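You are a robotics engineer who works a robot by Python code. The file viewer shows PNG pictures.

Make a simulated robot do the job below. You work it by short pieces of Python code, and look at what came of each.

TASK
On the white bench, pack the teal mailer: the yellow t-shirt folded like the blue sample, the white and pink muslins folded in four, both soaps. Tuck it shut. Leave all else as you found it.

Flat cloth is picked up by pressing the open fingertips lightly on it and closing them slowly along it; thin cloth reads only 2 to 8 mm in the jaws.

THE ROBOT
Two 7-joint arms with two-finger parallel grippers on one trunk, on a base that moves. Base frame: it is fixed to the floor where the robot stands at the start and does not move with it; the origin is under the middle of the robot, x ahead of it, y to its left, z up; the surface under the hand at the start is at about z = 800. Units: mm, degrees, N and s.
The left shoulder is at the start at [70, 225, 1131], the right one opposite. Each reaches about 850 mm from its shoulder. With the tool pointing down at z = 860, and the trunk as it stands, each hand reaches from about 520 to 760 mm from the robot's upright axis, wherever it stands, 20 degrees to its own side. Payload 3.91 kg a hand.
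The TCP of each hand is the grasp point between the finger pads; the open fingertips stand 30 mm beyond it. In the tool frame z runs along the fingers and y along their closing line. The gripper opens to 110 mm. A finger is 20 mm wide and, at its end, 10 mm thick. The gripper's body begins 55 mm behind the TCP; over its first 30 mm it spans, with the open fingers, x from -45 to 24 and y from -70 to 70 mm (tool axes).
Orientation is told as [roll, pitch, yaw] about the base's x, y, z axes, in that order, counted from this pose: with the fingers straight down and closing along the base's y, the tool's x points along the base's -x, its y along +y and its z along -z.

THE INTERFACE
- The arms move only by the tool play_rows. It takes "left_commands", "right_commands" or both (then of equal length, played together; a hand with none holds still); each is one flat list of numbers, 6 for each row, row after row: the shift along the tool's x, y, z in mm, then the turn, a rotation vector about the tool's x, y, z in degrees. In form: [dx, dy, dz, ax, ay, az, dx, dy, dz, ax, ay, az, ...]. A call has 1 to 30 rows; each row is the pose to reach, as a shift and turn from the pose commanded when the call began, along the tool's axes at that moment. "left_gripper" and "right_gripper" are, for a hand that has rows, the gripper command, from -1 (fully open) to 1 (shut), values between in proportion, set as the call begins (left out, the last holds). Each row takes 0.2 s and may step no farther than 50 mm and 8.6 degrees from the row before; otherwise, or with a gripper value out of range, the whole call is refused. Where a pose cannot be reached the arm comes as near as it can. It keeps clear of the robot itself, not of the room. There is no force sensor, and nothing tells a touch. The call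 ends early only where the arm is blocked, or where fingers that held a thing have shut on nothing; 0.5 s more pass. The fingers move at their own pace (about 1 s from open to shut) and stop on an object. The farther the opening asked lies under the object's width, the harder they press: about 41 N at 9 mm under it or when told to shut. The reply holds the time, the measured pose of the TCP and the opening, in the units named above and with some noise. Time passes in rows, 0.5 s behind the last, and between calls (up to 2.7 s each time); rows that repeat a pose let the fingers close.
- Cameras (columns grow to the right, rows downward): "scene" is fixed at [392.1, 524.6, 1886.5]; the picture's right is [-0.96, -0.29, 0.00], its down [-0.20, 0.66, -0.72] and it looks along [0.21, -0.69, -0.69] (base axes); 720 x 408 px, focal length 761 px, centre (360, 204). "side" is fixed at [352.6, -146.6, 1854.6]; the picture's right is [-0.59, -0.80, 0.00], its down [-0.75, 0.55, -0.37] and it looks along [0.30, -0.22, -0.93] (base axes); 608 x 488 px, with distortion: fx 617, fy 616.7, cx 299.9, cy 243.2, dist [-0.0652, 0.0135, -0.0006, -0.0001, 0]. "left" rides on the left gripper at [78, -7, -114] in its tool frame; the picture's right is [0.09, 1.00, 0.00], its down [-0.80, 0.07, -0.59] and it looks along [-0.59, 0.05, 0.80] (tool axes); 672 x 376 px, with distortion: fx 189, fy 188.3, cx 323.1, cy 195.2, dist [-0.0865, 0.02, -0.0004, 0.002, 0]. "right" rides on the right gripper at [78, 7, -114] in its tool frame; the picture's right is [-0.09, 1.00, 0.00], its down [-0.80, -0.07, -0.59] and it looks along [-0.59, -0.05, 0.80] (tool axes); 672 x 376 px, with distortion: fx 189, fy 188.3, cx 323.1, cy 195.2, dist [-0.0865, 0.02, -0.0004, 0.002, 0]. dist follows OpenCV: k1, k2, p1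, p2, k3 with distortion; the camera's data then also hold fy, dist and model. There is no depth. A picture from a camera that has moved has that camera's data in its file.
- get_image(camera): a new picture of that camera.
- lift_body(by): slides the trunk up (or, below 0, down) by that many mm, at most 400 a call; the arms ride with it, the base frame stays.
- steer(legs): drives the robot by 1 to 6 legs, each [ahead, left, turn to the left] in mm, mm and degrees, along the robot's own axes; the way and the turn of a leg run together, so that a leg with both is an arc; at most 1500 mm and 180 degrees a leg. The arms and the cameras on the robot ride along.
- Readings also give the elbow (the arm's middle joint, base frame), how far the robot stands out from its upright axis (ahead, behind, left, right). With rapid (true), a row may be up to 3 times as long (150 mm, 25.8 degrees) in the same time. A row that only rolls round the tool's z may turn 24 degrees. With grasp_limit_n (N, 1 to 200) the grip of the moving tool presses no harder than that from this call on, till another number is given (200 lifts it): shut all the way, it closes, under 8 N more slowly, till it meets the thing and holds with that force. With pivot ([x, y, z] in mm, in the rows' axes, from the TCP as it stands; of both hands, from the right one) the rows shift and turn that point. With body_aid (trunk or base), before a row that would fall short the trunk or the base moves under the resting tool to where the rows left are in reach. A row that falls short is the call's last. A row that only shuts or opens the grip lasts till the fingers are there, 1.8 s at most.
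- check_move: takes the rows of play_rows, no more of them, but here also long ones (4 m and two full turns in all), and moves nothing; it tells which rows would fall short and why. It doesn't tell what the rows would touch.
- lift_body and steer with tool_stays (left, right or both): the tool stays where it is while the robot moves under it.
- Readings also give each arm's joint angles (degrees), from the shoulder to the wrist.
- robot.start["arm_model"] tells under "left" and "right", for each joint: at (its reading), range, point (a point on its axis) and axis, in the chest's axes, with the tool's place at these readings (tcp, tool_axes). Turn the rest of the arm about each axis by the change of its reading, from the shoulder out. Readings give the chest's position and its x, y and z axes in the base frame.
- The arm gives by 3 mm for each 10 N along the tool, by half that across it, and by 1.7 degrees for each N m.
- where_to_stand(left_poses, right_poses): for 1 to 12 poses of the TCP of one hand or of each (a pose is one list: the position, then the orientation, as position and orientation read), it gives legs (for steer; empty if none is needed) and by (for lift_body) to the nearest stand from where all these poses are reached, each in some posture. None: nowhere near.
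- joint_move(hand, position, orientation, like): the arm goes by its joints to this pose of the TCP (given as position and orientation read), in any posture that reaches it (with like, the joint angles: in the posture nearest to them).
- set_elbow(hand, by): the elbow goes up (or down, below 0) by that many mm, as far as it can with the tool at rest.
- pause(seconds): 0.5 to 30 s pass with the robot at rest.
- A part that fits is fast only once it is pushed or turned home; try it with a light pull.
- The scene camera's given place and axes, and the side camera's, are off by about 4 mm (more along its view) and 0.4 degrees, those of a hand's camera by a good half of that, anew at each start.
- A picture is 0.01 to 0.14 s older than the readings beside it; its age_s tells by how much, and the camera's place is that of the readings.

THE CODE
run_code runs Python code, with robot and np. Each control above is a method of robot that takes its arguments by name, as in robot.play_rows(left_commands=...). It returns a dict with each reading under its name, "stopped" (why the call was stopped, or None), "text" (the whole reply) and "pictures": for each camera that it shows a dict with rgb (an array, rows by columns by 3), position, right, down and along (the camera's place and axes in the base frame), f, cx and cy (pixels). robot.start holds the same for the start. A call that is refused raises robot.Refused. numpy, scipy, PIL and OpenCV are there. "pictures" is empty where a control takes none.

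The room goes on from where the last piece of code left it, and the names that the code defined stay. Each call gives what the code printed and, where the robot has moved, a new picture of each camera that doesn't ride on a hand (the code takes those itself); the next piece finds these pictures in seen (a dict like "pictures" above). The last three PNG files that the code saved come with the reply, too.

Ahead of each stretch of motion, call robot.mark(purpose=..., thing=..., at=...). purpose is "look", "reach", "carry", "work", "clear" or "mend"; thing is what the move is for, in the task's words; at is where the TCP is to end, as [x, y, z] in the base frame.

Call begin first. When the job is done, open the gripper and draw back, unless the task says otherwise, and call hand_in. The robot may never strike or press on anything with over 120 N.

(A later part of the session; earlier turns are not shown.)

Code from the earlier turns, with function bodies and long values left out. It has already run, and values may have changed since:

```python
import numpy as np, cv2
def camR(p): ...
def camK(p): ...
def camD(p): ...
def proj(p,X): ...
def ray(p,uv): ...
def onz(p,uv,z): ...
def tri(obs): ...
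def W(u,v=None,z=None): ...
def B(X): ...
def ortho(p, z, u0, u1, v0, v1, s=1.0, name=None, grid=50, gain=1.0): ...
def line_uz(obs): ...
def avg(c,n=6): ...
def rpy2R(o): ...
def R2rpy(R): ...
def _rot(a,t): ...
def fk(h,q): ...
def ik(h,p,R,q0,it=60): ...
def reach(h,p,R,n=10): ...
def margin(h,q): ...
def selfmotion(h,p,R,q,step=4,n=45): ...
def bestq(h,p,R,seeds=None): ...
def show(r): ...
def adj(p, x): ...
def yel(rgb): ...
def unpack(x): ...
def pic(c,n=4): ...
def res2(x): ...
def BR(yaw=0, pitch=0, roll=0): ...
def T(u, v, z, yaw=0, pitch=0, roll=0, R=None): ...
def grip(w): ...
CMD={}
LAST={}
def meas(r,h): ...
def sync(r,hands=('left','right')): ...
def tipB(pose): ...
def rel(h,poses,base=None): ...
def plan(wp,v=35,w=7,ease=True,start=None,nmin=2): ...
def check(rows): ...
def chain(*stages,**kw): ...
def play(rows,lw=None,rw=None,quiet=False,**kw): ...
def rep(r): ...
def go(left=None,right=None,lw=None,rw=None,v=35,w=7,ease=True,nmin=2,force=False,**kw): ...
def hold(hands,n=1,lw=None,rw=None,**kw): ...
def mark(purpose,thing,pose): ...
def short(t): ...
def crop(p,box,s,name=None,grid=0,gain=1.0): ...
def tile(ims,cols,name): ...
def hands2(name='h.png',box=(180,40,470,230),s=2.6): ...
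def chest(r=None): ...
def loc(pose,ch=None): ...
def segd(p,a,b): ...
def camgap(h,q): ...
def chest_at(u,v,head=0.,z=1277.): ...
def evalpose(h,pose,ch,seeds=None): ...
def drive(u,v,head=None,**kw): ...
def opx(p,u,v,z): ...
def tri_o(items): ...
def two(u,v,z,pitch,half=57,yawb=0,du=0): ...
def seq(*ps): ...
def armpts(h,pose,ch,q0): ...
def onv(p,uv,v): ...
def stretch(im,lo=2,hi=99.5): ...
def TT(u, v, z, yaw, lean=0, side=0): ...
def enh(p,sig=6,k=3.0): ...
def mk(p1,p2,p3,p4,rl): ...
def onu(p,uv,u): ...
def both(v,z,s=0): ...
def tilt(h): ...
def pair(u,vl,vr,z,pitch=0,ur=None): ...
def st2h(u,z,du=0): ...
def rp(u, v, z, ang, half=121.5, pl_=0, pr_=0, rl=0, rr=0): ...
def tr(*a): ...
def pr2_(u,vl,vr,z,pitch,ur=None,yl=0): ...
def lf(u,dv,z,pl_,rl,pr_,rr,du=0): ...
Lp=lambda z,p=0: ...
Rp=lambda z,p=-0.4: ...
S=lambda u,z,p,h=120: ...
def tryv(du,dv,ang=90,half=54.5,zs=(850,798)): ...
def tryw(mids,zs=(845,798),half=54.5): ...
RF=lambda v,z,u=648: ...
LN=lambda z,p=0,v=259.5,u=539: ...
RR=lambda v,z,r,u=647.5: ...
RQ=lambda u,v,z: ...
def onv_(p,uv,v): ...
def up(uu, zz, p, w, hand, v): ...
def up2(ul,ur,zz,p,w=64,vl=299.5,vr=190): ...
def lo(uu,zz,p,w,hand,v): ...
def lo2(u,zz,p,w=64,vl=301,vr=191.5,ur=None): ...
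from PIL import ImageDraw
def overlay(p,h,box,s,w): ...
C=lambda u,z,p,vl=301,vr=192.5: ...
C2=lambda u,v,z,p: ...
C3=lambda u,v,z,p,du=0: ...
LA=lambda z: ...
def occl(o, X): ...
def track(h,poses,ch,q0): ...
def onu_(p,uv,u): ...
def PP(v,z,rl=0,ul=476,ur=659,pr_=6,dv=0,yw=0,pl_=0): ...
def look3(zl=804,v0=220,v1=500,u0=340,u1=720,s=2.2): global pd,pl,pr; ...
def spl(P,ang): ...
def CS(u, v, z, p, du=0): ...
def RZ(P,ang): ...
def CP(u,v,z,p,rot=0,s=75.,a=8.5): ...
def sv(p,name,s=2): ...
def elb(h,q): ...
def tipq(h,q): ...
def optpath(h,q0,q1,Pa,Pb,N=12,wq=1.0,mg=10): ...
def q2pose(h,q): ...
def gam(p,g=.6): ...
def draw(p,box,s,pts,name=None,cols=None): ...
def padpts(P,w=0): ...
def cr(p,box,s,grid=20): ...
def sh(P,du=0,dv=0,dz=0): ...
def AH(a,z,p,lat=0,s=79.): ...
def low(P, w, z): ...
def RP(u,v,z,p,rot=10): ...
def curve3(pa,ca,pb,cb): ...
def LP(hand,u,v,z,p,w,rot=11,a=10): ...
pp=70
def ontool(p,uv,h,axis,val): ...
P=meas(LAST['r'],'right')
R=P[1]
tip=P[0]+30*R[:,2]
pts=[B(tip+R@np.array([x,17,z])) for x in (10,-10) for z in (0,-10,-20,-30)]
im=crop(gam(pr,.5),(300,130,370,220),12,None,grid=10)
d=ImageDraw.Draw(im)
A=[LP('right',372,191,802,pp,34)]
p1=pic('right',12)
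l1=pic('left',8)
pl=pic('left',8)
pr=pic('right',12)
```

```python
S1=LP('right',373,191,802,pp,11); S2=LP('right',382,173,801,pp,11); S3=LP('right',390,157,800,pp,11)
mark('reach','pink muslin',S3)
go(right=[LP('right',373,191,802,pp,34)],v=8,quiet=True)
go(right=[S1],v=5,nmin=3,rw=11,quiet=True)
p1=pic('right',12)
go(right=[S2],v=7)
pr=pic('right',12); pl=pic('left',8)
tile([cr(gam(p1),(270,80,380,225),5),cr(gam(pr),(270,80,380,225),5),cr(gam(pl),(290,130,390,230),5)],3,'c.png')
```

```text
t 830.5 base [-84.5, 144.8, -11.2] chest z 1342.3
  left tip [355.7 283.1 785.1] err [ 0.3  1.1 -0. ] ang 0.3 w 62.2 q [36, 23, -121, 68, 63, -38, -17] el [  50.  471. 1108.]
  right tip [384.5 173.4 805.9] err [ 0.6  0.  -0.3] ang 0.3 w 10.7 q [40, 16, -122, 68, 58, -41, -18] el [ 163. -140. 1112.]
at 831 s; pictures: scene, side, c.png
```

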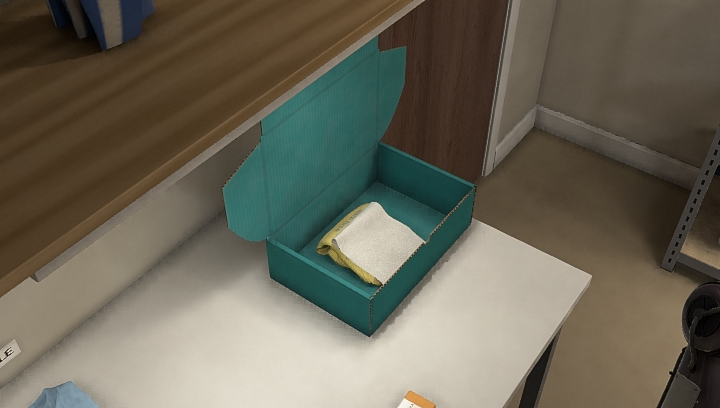

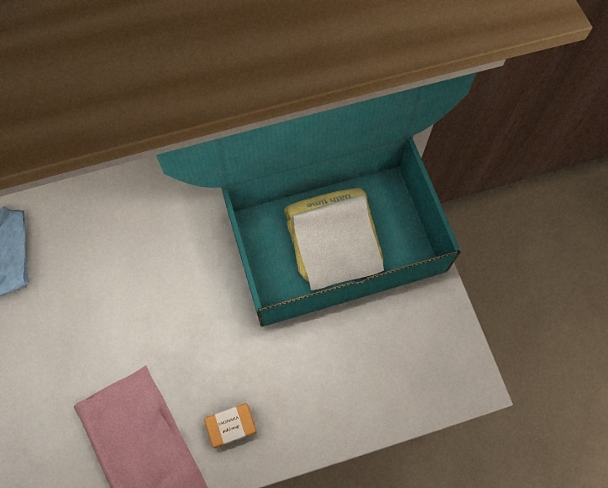

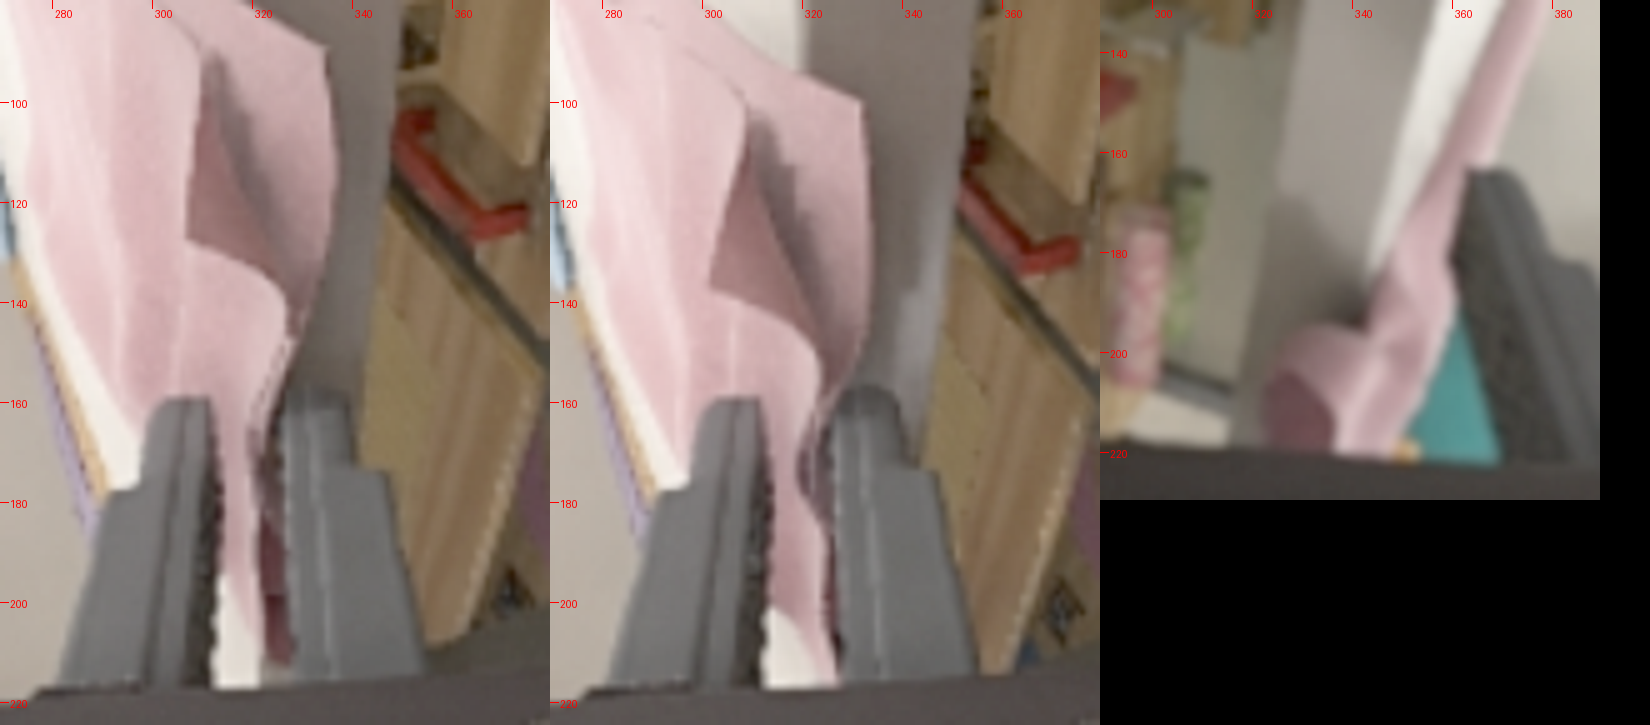

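```python
pl=pic('left',16); pr=pic('right',16); pd=pic('side',6)
tile([cr(gam(pl),(290,150,390,235),8,10),cr(gam(pr),(280,130,380,225),8,10),ortho(pd,805,400,680,60,340,2.5,grid=20)],3,'a.png')
for uv in [(322,210),(328,203),(336,212),(335,195),(343,196)]:
    print(uv,[B(onv_(pl,uv,v)).round() if False else onv_(pl,uv,v).round() for v in (225,235,245,255)])
```

```text
(322, 210) [array([374., 225., 787.]), array([362., 235., 790.]), array([351., 245., 792.]), array([339., 255., 795.])]
(328, 203) [array([389., 225., 789.]), array([377., 235., 791.]), array([364., 245., 794.]), array([351., 255., 796.])]
(336, 212) [array([378., 225., 802.]), array([367., 235., 804.]), array([355., 245., 805.]), array([343., 255., 807.])]
(335, 195) [array([409., 225., 792.]), array([395., 235., 794.]), array([381., 245., 796.]), array([367., 255., 798.])]
(343, 196) [array([413., 225., 801.]), array([398., 235., 803.]), array([384., 245., 805.]), array([370., 255., 806.])]
at 831 s; pictures: none, as the robot has not moved
```

```python
tile([cr(gam(pl),(290,150,390,235),7,10),cr(gam(pr),(280,130,380,225),7,10)],2,'b.png')
ortho(pd,805,400,680,60,340,2.5,grid=20).save('c.png')
for aR,aL,vl in [(10,26,219),(18,20,219),(20,18,219),(14,22,219),(22,20,217)]:
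    Rr=LP('right',382,173,801,pp,11,a=aR); Lq=LP('left',390,vl,772,pp,62,a=aL); Lp=LP('left',345,vl+10,765,pp,62,a=aL)
    print(aR,aL,vl,check(plan({'right':[Rr,Rr],'left':[Lp,Lq]},20,6))[:200])
```

```text
10 26 219 every row is in reach
18 20 219 every row is in reach
20 18 219 every row is in reach
14 22 219 every row is in reach
22 20 217 every row is in reach
at 831 s; pictures: scene, side, b.png, c.png
```

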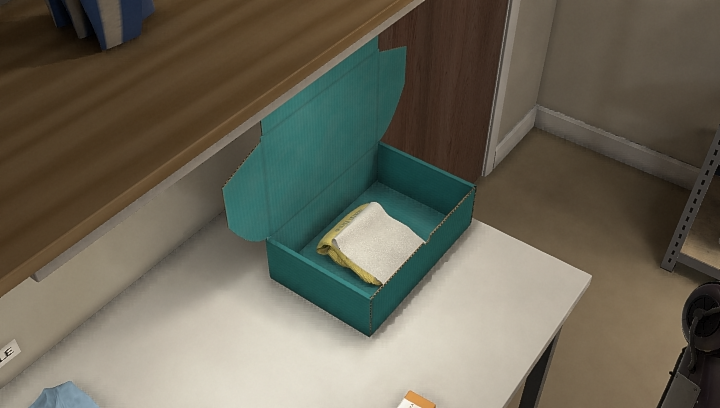

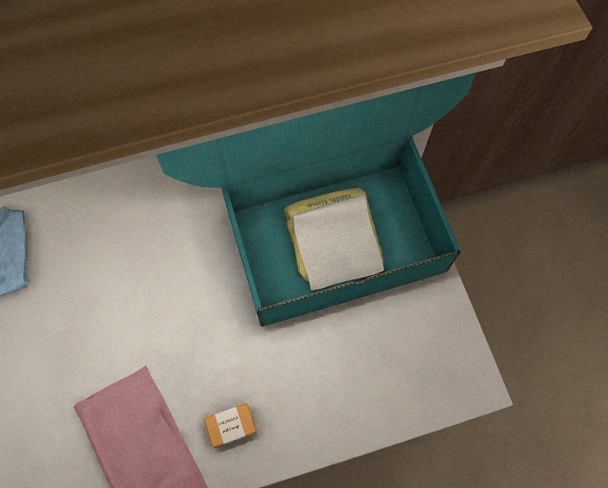

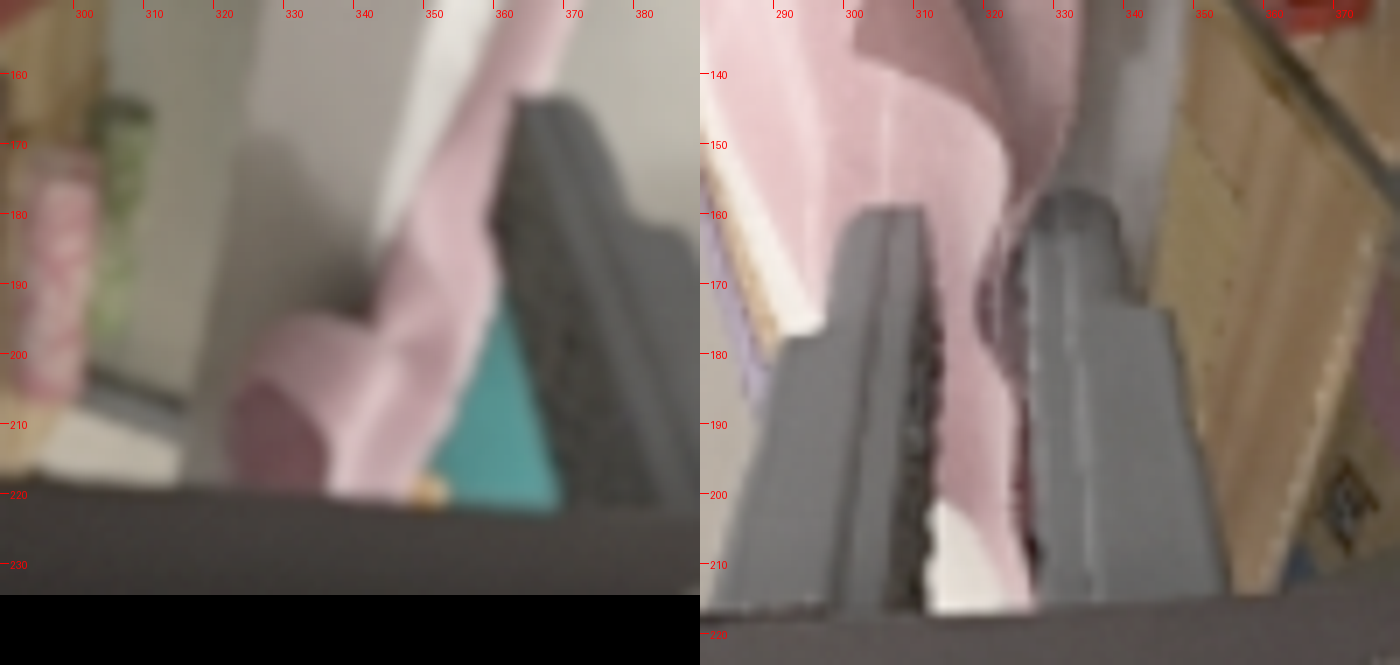

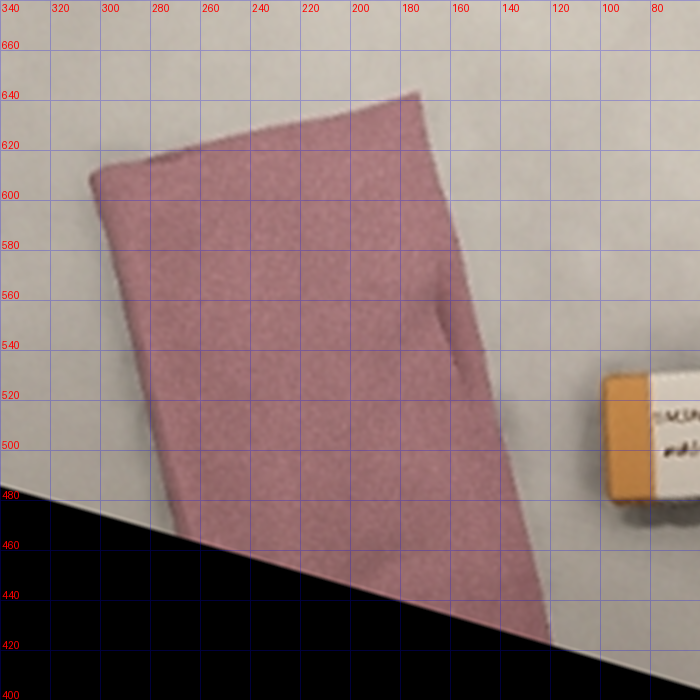

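```python
Rr=LP('right',381,173,807,pp,11,a=20)
Lp=LP('left',338,228,766,pp,62,a=18); Lq=LP('left',384,215,774,pp,62,a=18)
rows=plan({'right':[Rr,Rr],'left':[Lp,Lq]},[18,12],4); t=check(rows); print(t)
if 'every row' in t:
    mark('reach','pink muslin',Lq)
    play(rows)
    pl=pic('left',12); pr=pic('right',12)
    tile([cr(gam(pl),(260,90,400,230),6),cr(gam(pr),(260,90,400,230),6)],2,'a.png')
```

```text
every row is in reach
t 832.7 base [-84.5, 144.8, -11.2] chest z 1342.8
  left tip [394.7 217.7 803.1] err [ 0.3  0.7 -0. ] ang 0.3 w 62.2 q [40, 19, -119, 66, 55, -33, -14] el [  72.  451. 1113.]
  right tip [383.2 172.5 812.1] err [ 0.4 -0.8 -0.1] ang 0.3 w 10.7 q [42, 22, -123, 71, 55, -29, -14] el [ 170. -168. 1125.]
at 833 s; pictures: scene, side, a.png
```

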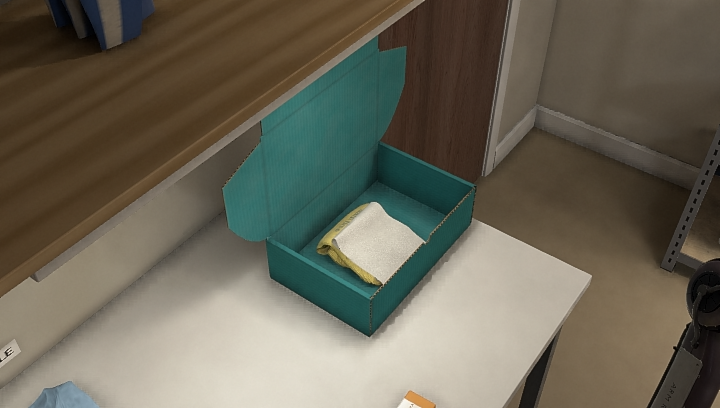

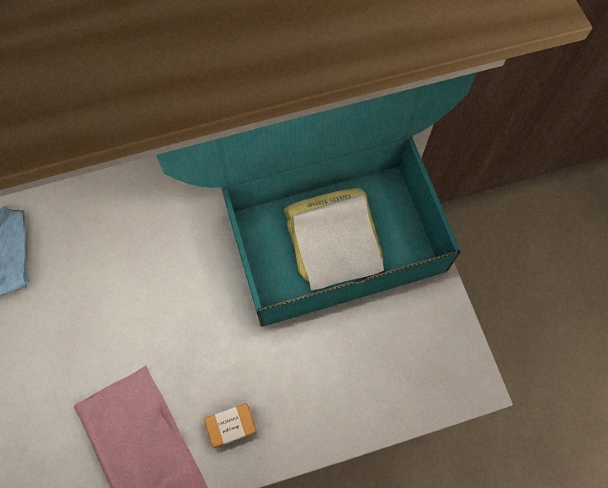

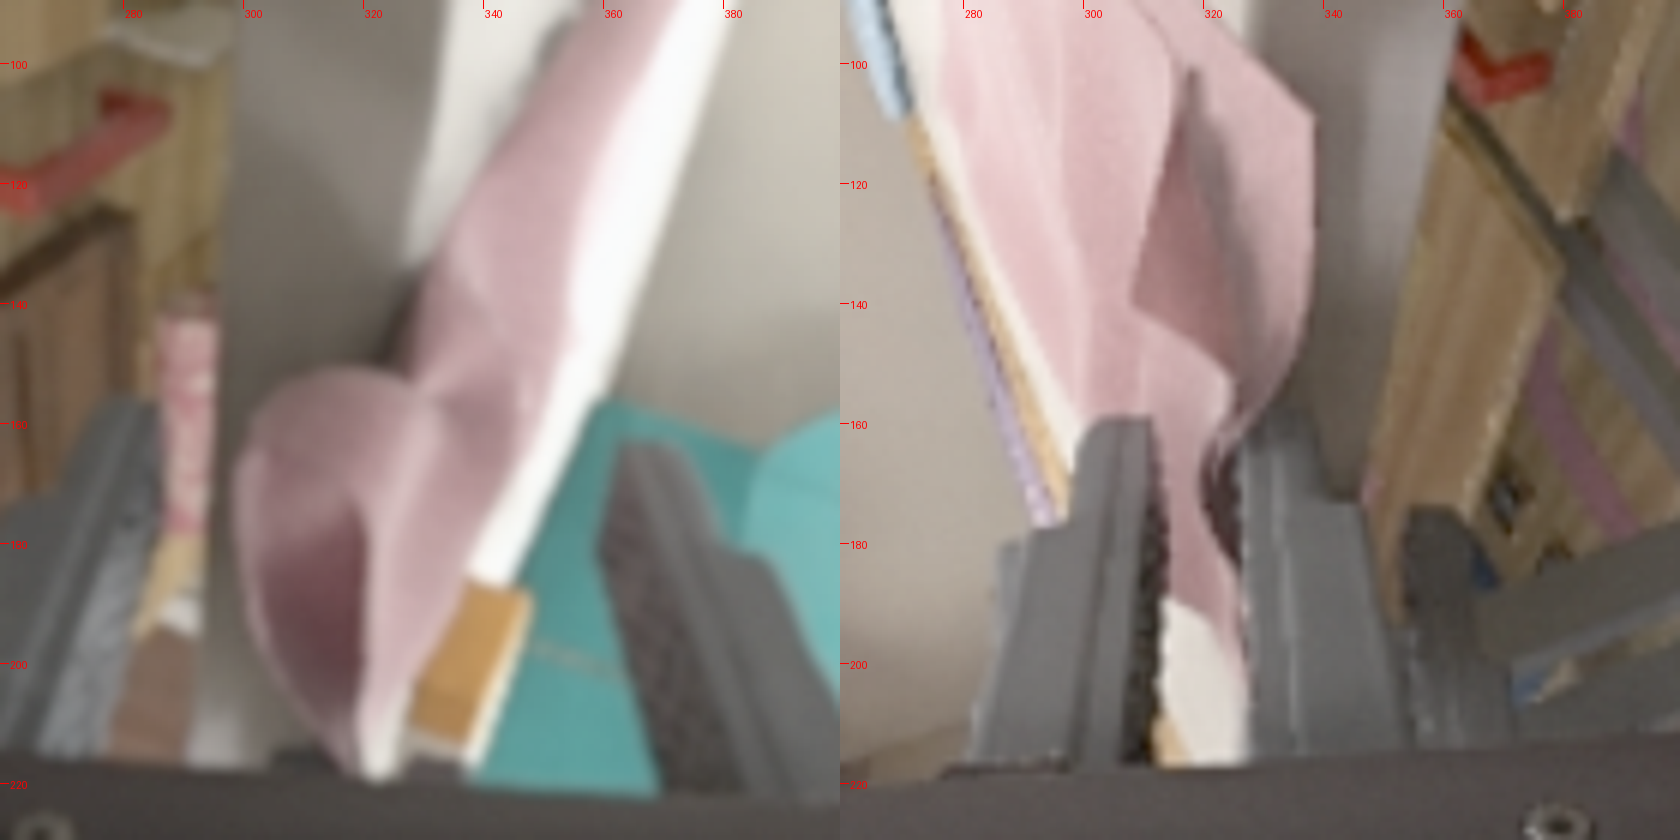

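```python
P=sh(CMD['left'],0,-1,4)
rows=plan({'left':[P]},3,5,nmin=4); rows['left']+=[P]*4
play(rows,lw=0,grasp_limit_n=22)
pl=pic('left',12); pr=pic('right',12)
tile([cr(gam(pl),(260,90,400,230),6),cr(gam(pr),(260,90,400,230),6)],2,'b.png')
```

```text
t 837.1 base [-84.5, 144.8, -11.2] chest z 1342.8
  left tip [394.8 216.9 806.5] err [ 0.4  0.9 -0.6] ang 0.2 w 2.7 q [40, 19, -119, 67, 55, -33, -14] el [  73.  454. 1115.]
  right tip [383.1 172.5 812. ] err [ 0.3 -0.8 -0.2] ang 0.3 w 10.7 q [42, 22, -122, 71, 55, -29, -14] el [ 170. -168. 1125.]
at 837 s; pictures: scene, side, b.png
```

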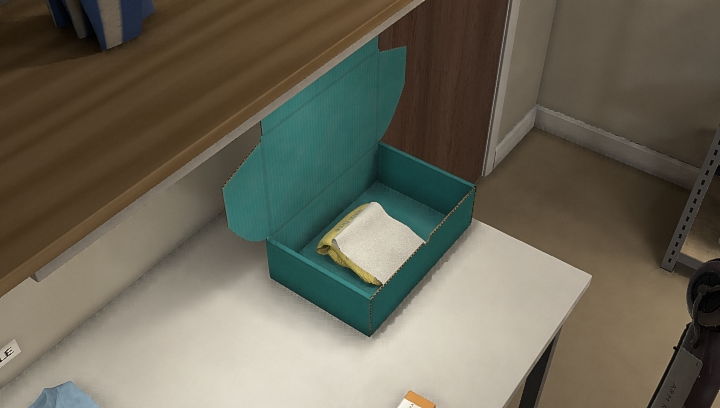

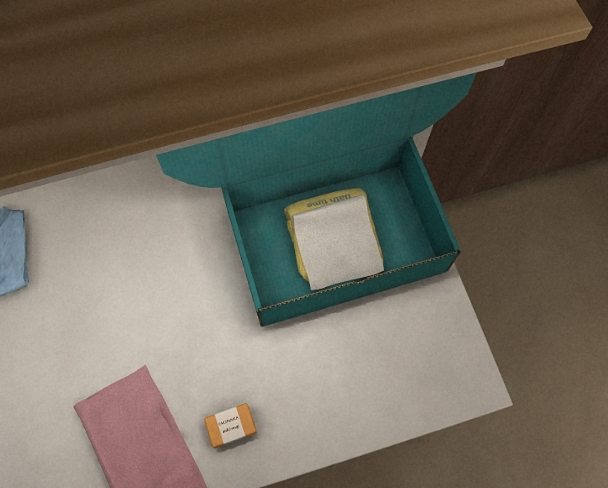

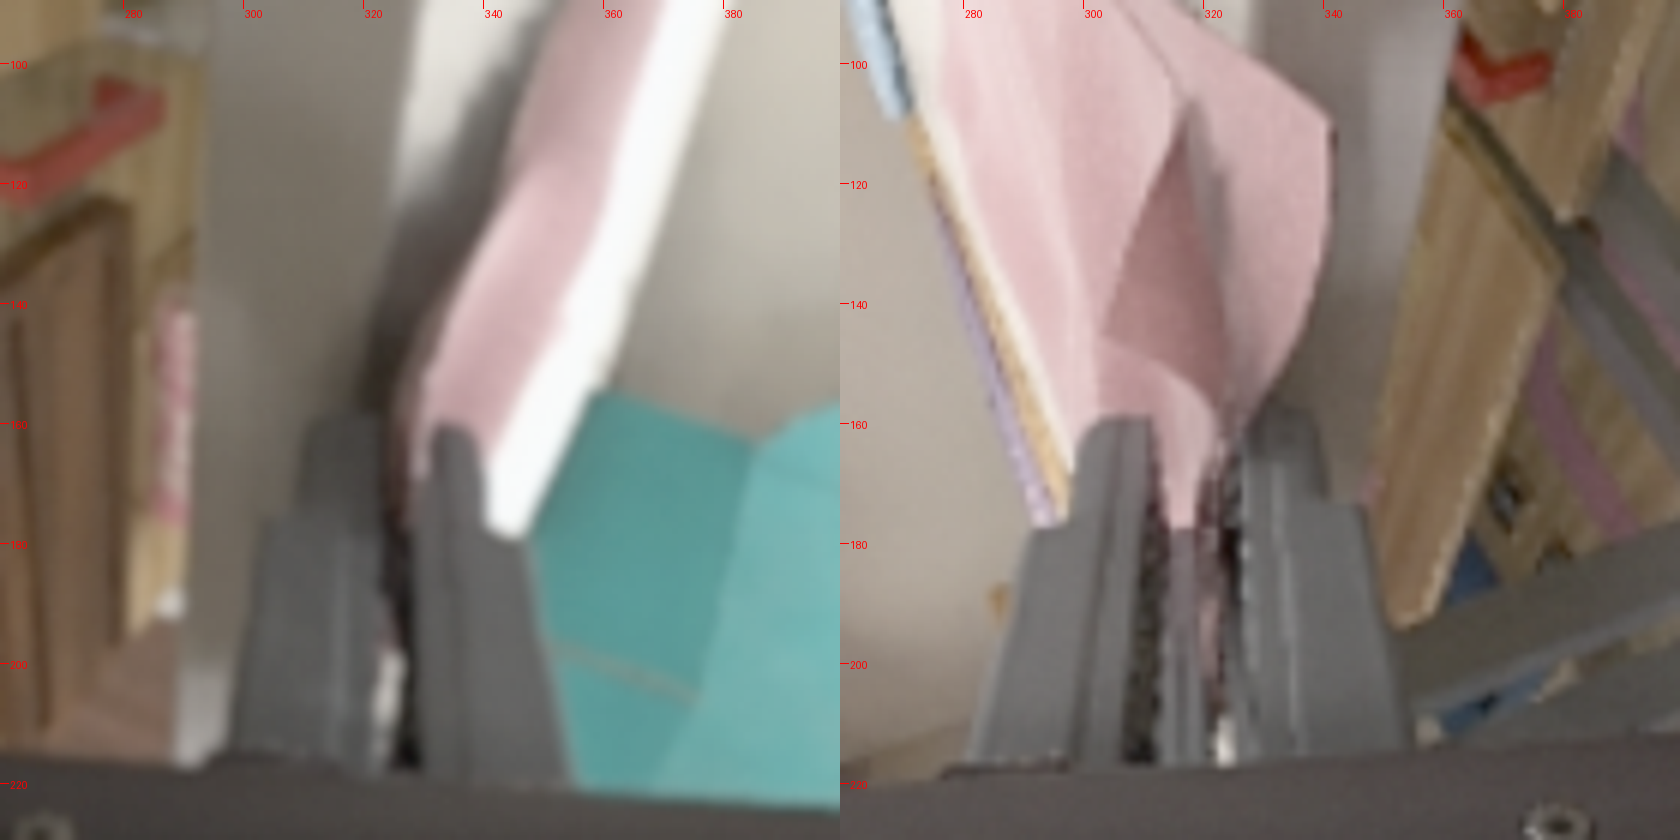

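```python
Lb=sh(CMD['left'],-16,-3,5)
Rb=LP('right',380,166,790,pp,46,a=20)
rows=plan({'left':[sh(CMD['left'],-1,0,1),Lb],'right':[LP('right',372,168,790,pp,46,a=20),Rb]},5,5,nmin=7); t=check(rows); print(t)
if 'every row' in t:
    mark('reach','pink muslin',Rb)
    play({'right':[CMD['right']]},rw=46,grasp_limit_n=200,quiet=True)
    play(rows)
    pl=pic('left',12); pr=pic('right',12)
    tile([cr(gam(pl),(260,90,400,230),6),cr(gam(pr),(260,90,400,230),6)],2,'a.png')
```

```text
every row is in reach
t 839.9 base [-84.5, 144.8, -11.2] chest z 1342.9
  left tip [378.5 213.6 811.9] err [ 0.1  0.6 -0.2] ang 0.2 w 2.7 q [40, 20, -121, 70, 58, -35, -16] el [  72.  458. 1117.]
  right tip [388.4 167.2 811.5] err [ 0.7 -0.3 -0.2] ang 0.4 w 45.7 q [42, 23, -122, 71, 54, -28, -14] el [ 171. -172. 1127.]
at 840 s; pictures: scene, side, a.png
```

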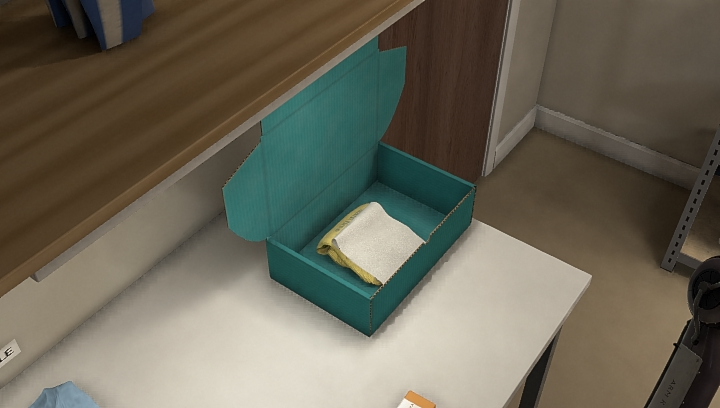

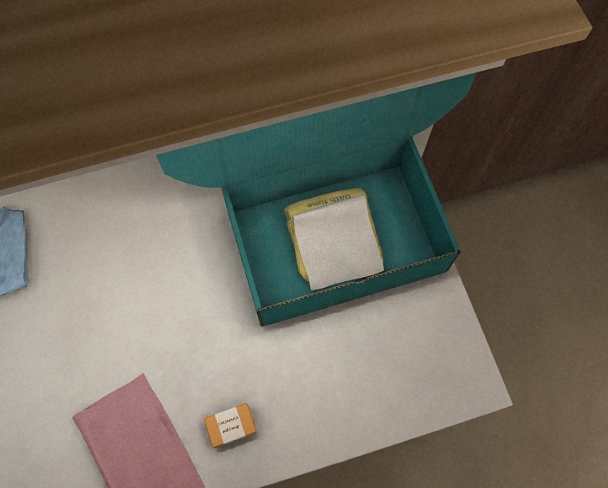

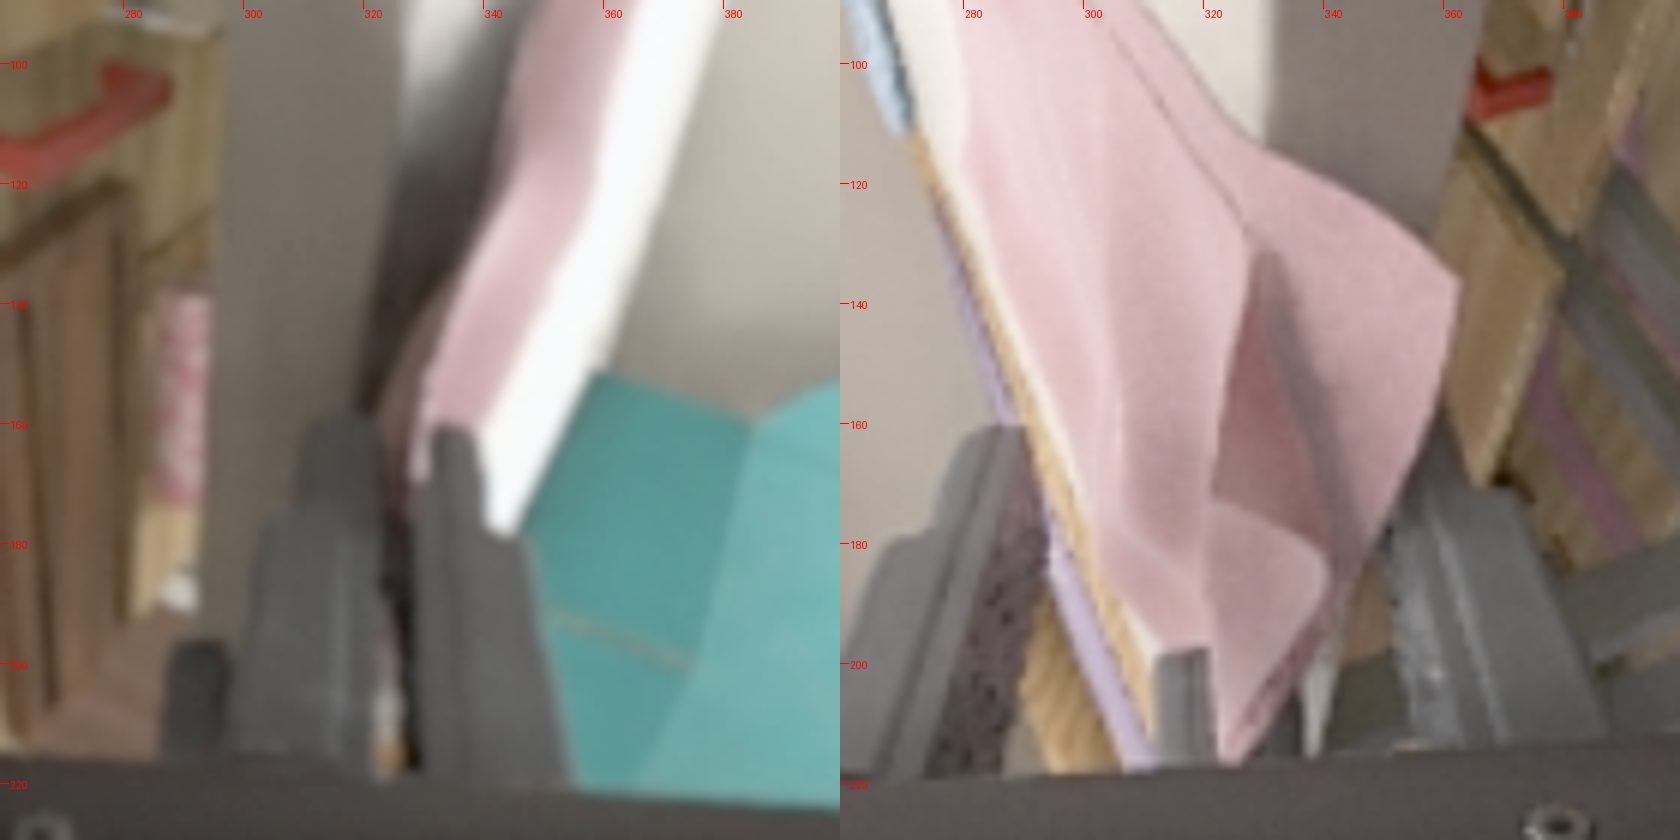

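```python
pA=pic('right',24)
n_=CMD['right'][1][:,1]; print(B(n_))
P=(CMD['right'][0]+n_*13+W(0,0,0),CMD['right'][1])
mark('reach','pink muslin',P)
go(right=[P],v=6,nmin=3,rw=32)
pB=pic('right',24)
tile([cr(gam(pA),(280,120,370,225),9,10),cr(gam(pB),(280,120,370,225),9,10)],2,'b.png')
```

```text
[-0.33573627 -0.06526052 -0.93969262]
t 841.2 base [-84.5, 144.8, -11.2] chest z 1343.0
  left tip [378.7 213.9 812. ] err [ 0.2  0.8 -0.1] ang 0.2 w 2.7 q [40, 20, -121, 70, 58, -35, -16] el [  72.  458. 1117.]
  right tip [383.5 166.4 799.3] err [ 0.1 -0.3 -0.1] ang 0.5 w 31.6 q [41, 21, -122, 68, 55, -27, -14] el [ 164. -166. 1119.]
at 841 s; pictures: scene, side, b.png
```

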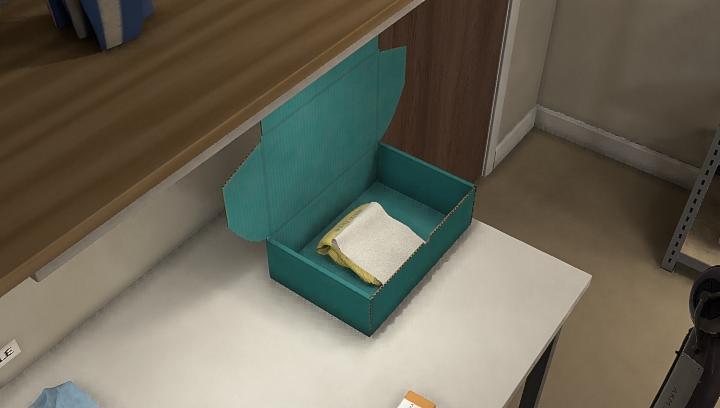

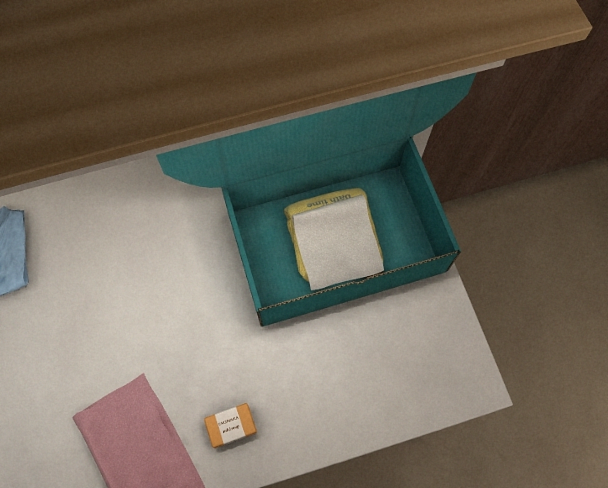

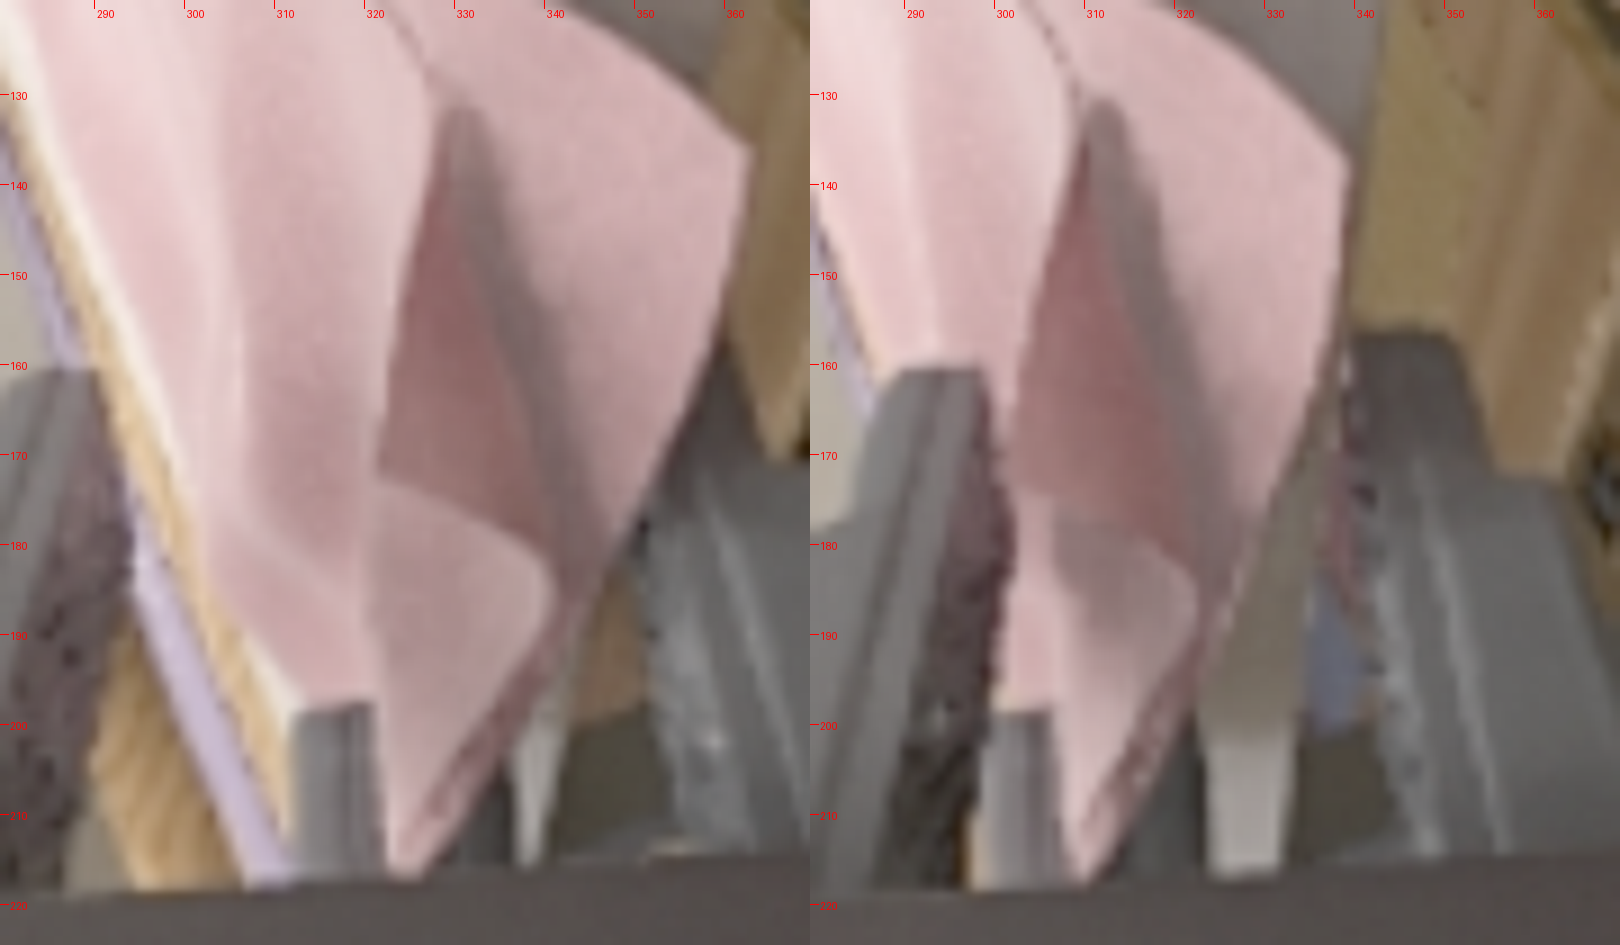

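```python
Pm=meas(LAST['r'],'right'); Rm=Pm[1]; tipm=Pm[0]+30*Rm[:,2]
for nm,a,b in [('Ncorner',(321.3,172.3),(302.3,173.5)),('bend',(340.8,185),(322.5,186)),('Wcorner',(362.6,136.3),(339,138)),('Nside',(328,129),(309,129.5)),('leftpad',(321,197.5),(306.5,198.5))]:
    X,e=tri([(pA,a),(pB,b)]); print(nm,B(X).round(),e,'tool',(Rm.T@(X-tipm)).round())
```

```text
Ncorner [370. 138. 818.] [0.1, 0.1] tool [ 16. -11. -31.]
bend [360. 148. 807.] [0.0, 0.0] tool [  4.   2. -30.]
Wcorner [366. 108. 795.] [0.1, 0.1] tool [ 42.  15. -42.]
Nside [392. 124. 804.] [0.3, 0.3] tool [ 40.  -4. -16.]
leftpad [372. 185. 818.] [0.1, 0.1] tool [-24. -15.  -6.]
at 841 s; pictures: none, as the robot has not moved
```

```python
def tm(P,x=0,y=0,z=0): return (P[0]+P[1]@np.array([x,y,z],float),P[1])
P0=CMD['right']
Pa=spl(tm(P0,4,2,0),4); Pb=spl(tm(P0,11,7,0),6); Pc=spl(tm(P0,14,6,0),6)
print(tipB(Pa),tipB(Pb),tipB(Pc))
print(check(plan({'right':[Pa,Pb,Pc]},5,3)))
mark('reach','pink muslin',Pc)
go(right=[Pa],v=3,nmin=3,rw=20,quiet=True)
go(right=[Pb],v=3,nmin=4,quiet=True)
p1=pic('right',12)
go(right=[Pc],v=2,nmin=4,rw=8)
pr=pic('right',12)
tile([cr(gam(p1),(280,120,370,225),9,10),cr(gam(pr),(280,120,370,225),9,10)],2,'a.png')
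```

```text
[384.66505296 163.07767219 797.04962985] [386.44990651 156.72364865 791.5323223 ] [388.27001488 154.2056002  792.12108158]
every row is in reach
t 844.8 base [-84.5, 144.9, -11.2] chest z 1343.0
  left tip [378.6 213.7 812. ] err [ 0.2  0.7 -0.1] ang 0.2 w 2.7 q [40, 20, -121, 70, 58, -35, -16] el [  72.  458. 1117.]
  right tip [387.9 154.3 792.1] err [-0.4  0.1 -0. ] ang 0.3 w 7.5 q [38, 20, -120, 66, 56, -31, -15] el [ 155. -159. 1110.]
at 845 s; pictures: scene, side, a.png
```

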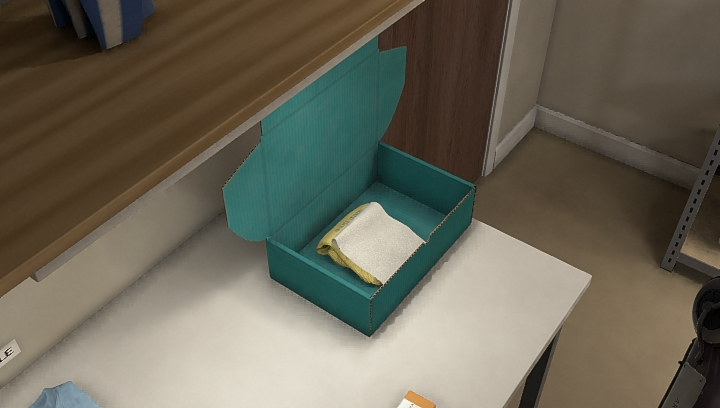

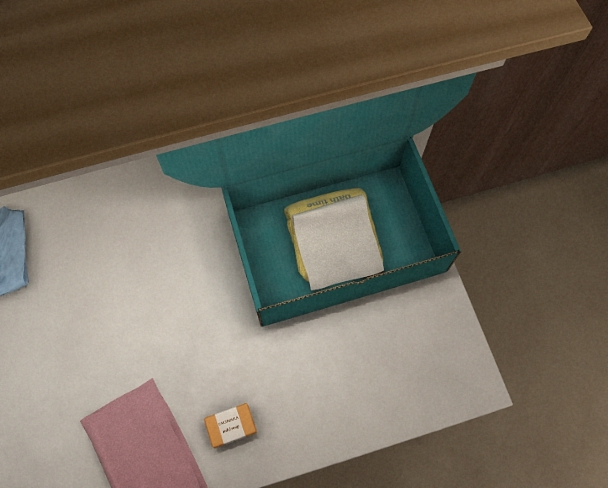

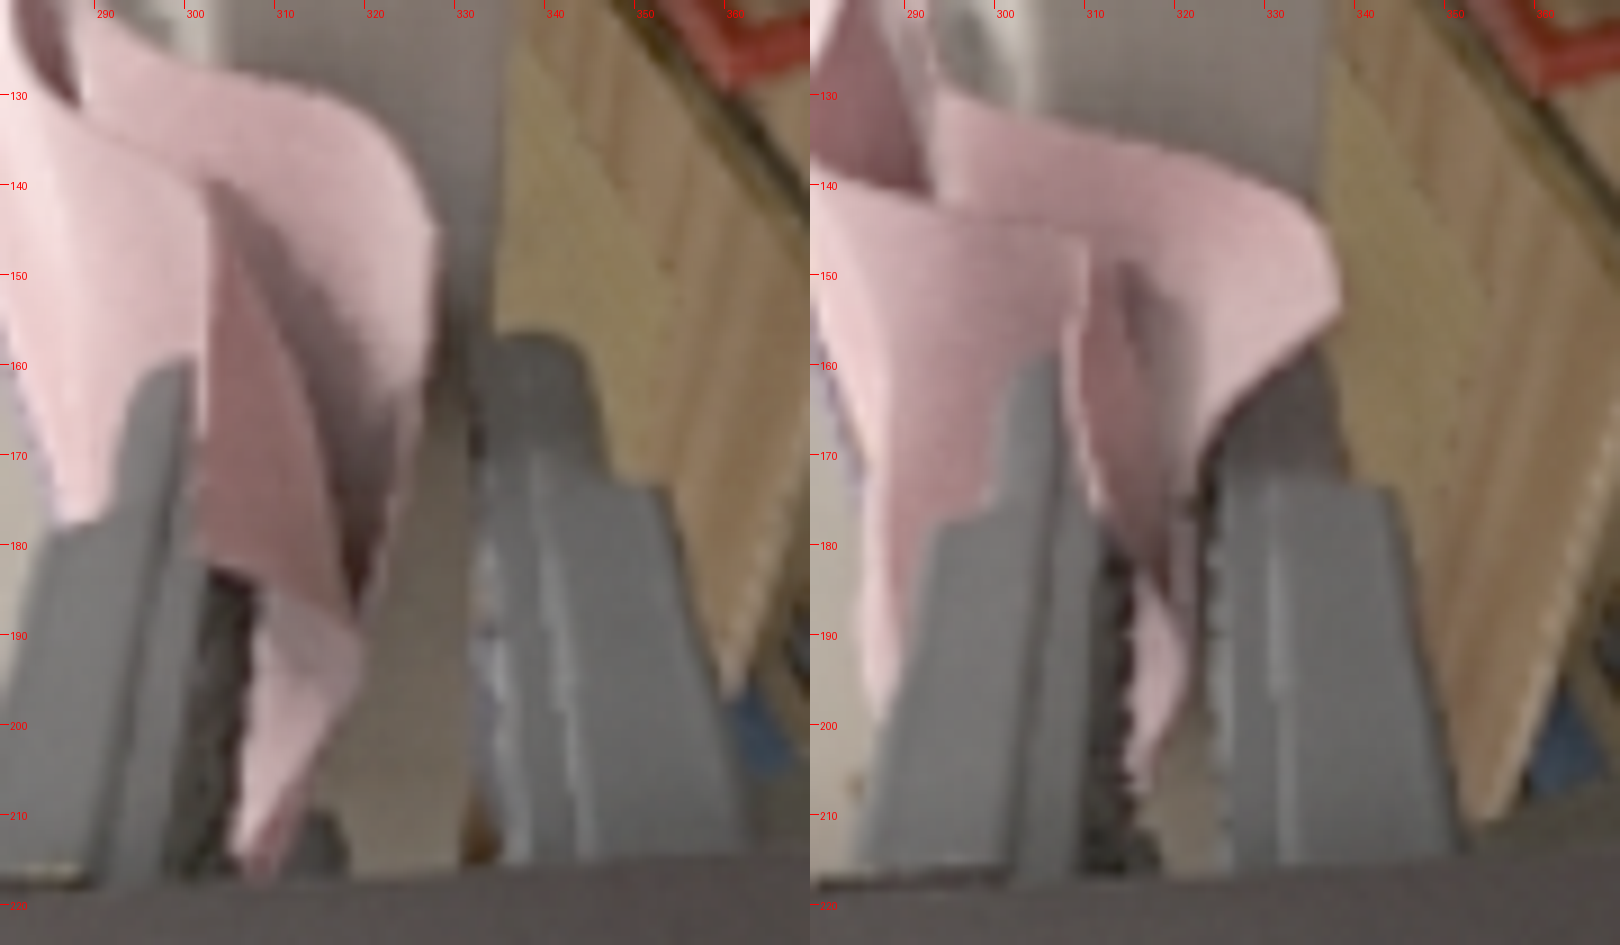

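```python
hold(['right'],4,rw=0,grasp_limit_n=22)
pr=pic('right',12); pl=pic('left',8); pd=pic('side',4)
tile([cr(gam(pl),(260,90,400,230),5),cr(gam(pr),(260,90,400,230),5),ortho(pd,805,400,680,60,340,2.5,grid=20)],3,'b.png')
```

```text
t 846.4 base [-84.5, 144.9, -11.2] chest z 1343.0
  left tip [378.4 213.6 811.9] err [ 0.   0.5 -0.2] ang 0.2 w 2.7 q [40, 20, -121, 70, 58, -35, -16] el [  72.  458. 1117.]
  right tip [388.1 154.1 792.1] err [-0.1 -0.1 -0. ] ang 0.1 w 2.4 q [38, 20, -120, 66, 56, -32, -16] el [ 155. -159. 1110.]
at 846 s; pictures: scene, side
```

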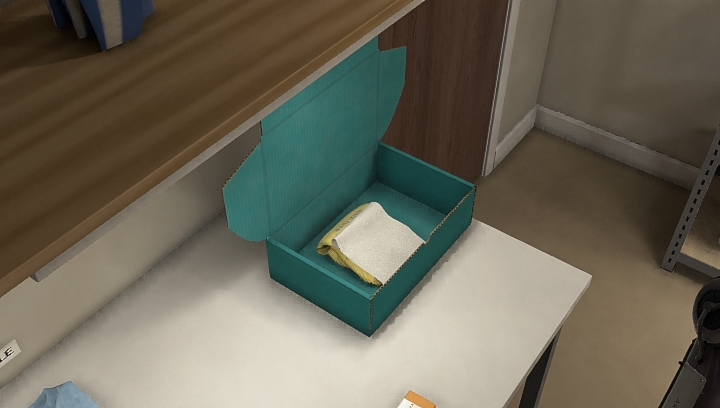

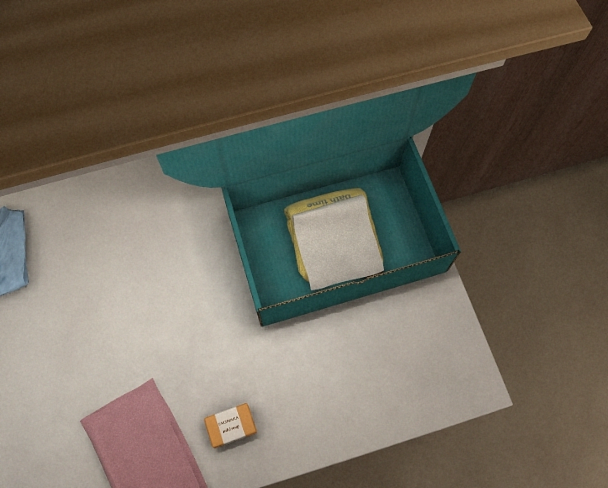

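```python
def CQ(u,v,z,p,rot=0,s=63.,aL=16.5,aR=12.5):
    c_,sn=np.cos(np.radians(rot)),np.sin(np.radians(rot))
    L=spl(T(u-sn*s/2,v+c_*s/2,z,yaw=-90,pitch=p),-aL); R=spl(T(u+sn*s/2,v-c_*s/2,z,yaw=90,pitch=p),-aR)
    return {'left':RZ(L,rot),'right':RZ(R,rot)}
def AQ(a,z,p,lat=0,dr=0):
    x,y,hd=LAST['r']['robot x, y, heading']; b=B([x,y,0]); th=hd+19.5; c_,s_=np.cos(np.radians(th)),np.sin(np.radians(th))
    return CQ(b[0]+a*c_-lat*s_,b[1]+a*s_+lat*c_,z,p,rot=th+dr)
L1=[AQ(519,822,68,1,2.5),AQ(545,870,58,3,2.5),AQ(580,925,50,4,2)]
L2=[AQ(625,1010,44,3,1),AQ(635,1100,42),AQ(595,1165,43),AQ(558,1198,44)]
print(check(plan(seq(*(L1+L2)),25,5)))
BX=[(696,1115,40),(695,1072,37),(730,1057,35),(786,1014,33),(842,964,32),(812,960,29),(777,938,25),(751,903,21),(738,872,17),(735,854,16)]
chb=chest_at(138,-212,-19.5,1343)
for h in ('left','right'):
    q=np.array(LAST['r'][h+'_joint angles'],float)
    ms,q=track(h,plan(seq(*(L1+L2)),40,8)[h],chest(),q); print(h,ms)
    print(track(h,[CQ(696,-206,1198,44)[h]]+[CQ(u,-206,z,p)[h] for u,z,p in BX],chb,q))
mark('carry','pink muslin',L1[-1]['right'])
rows=plan(seq(*L1),[10,18,18],5)
if 'every row' in check(rows):
    play(rows)
    pl=pic('left',8); pr=pic('right',8)
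    tile([cr(gam(pl,.8),(180,40,460,230),3.4),cr(gam(pr,.8),(200,40,480,230),3.4)],2,'a.png')
```

```text
every row is in reach
left [33, 45, 53, 48, 46, 46, 48, 45, 44, 40, 37, 34, 29, 27]
([26, 30, 33, 38, 42, 43, 43, 42, 41, 41, 42], array([  71.06889788,   20.0219692 , -102.82157084,   65.46093006,
        -42.31545669,   -7.10441881,   40.19125709]))
right [35, 47, 53, 48, 46, 47, 48, 43, 40, 37, 35, 32, 28, 26]
([27, 31, 34, 35, 39, 40, 41, 39, 39, 39, 39], array([  71.89226593,   16.01383266, -103.59494703,   63.33304788,
        -45.4644464 ,   -9.89759448,   43.0065575 ]))
t 849.2 base [-84.5, 144.9, -11.2] chest z 1342.5
  left tip [440.  227.7 925.4] err [0.3 0.6 0.4] ang 0.1 w 2.7 q [54, 38, -94, 99, 0, -46, 4] el [  82.  541. 1194.]
  right tip [451.8 164.2 925.1] err [ 0.8 -0.9  0.1] ang 0.4 w 2.4 q [53, 38, -92, 99, -3, -47, 2] el [ 197. -236. 1192.]
at 849 s; pictures: scene, side, a.png
```

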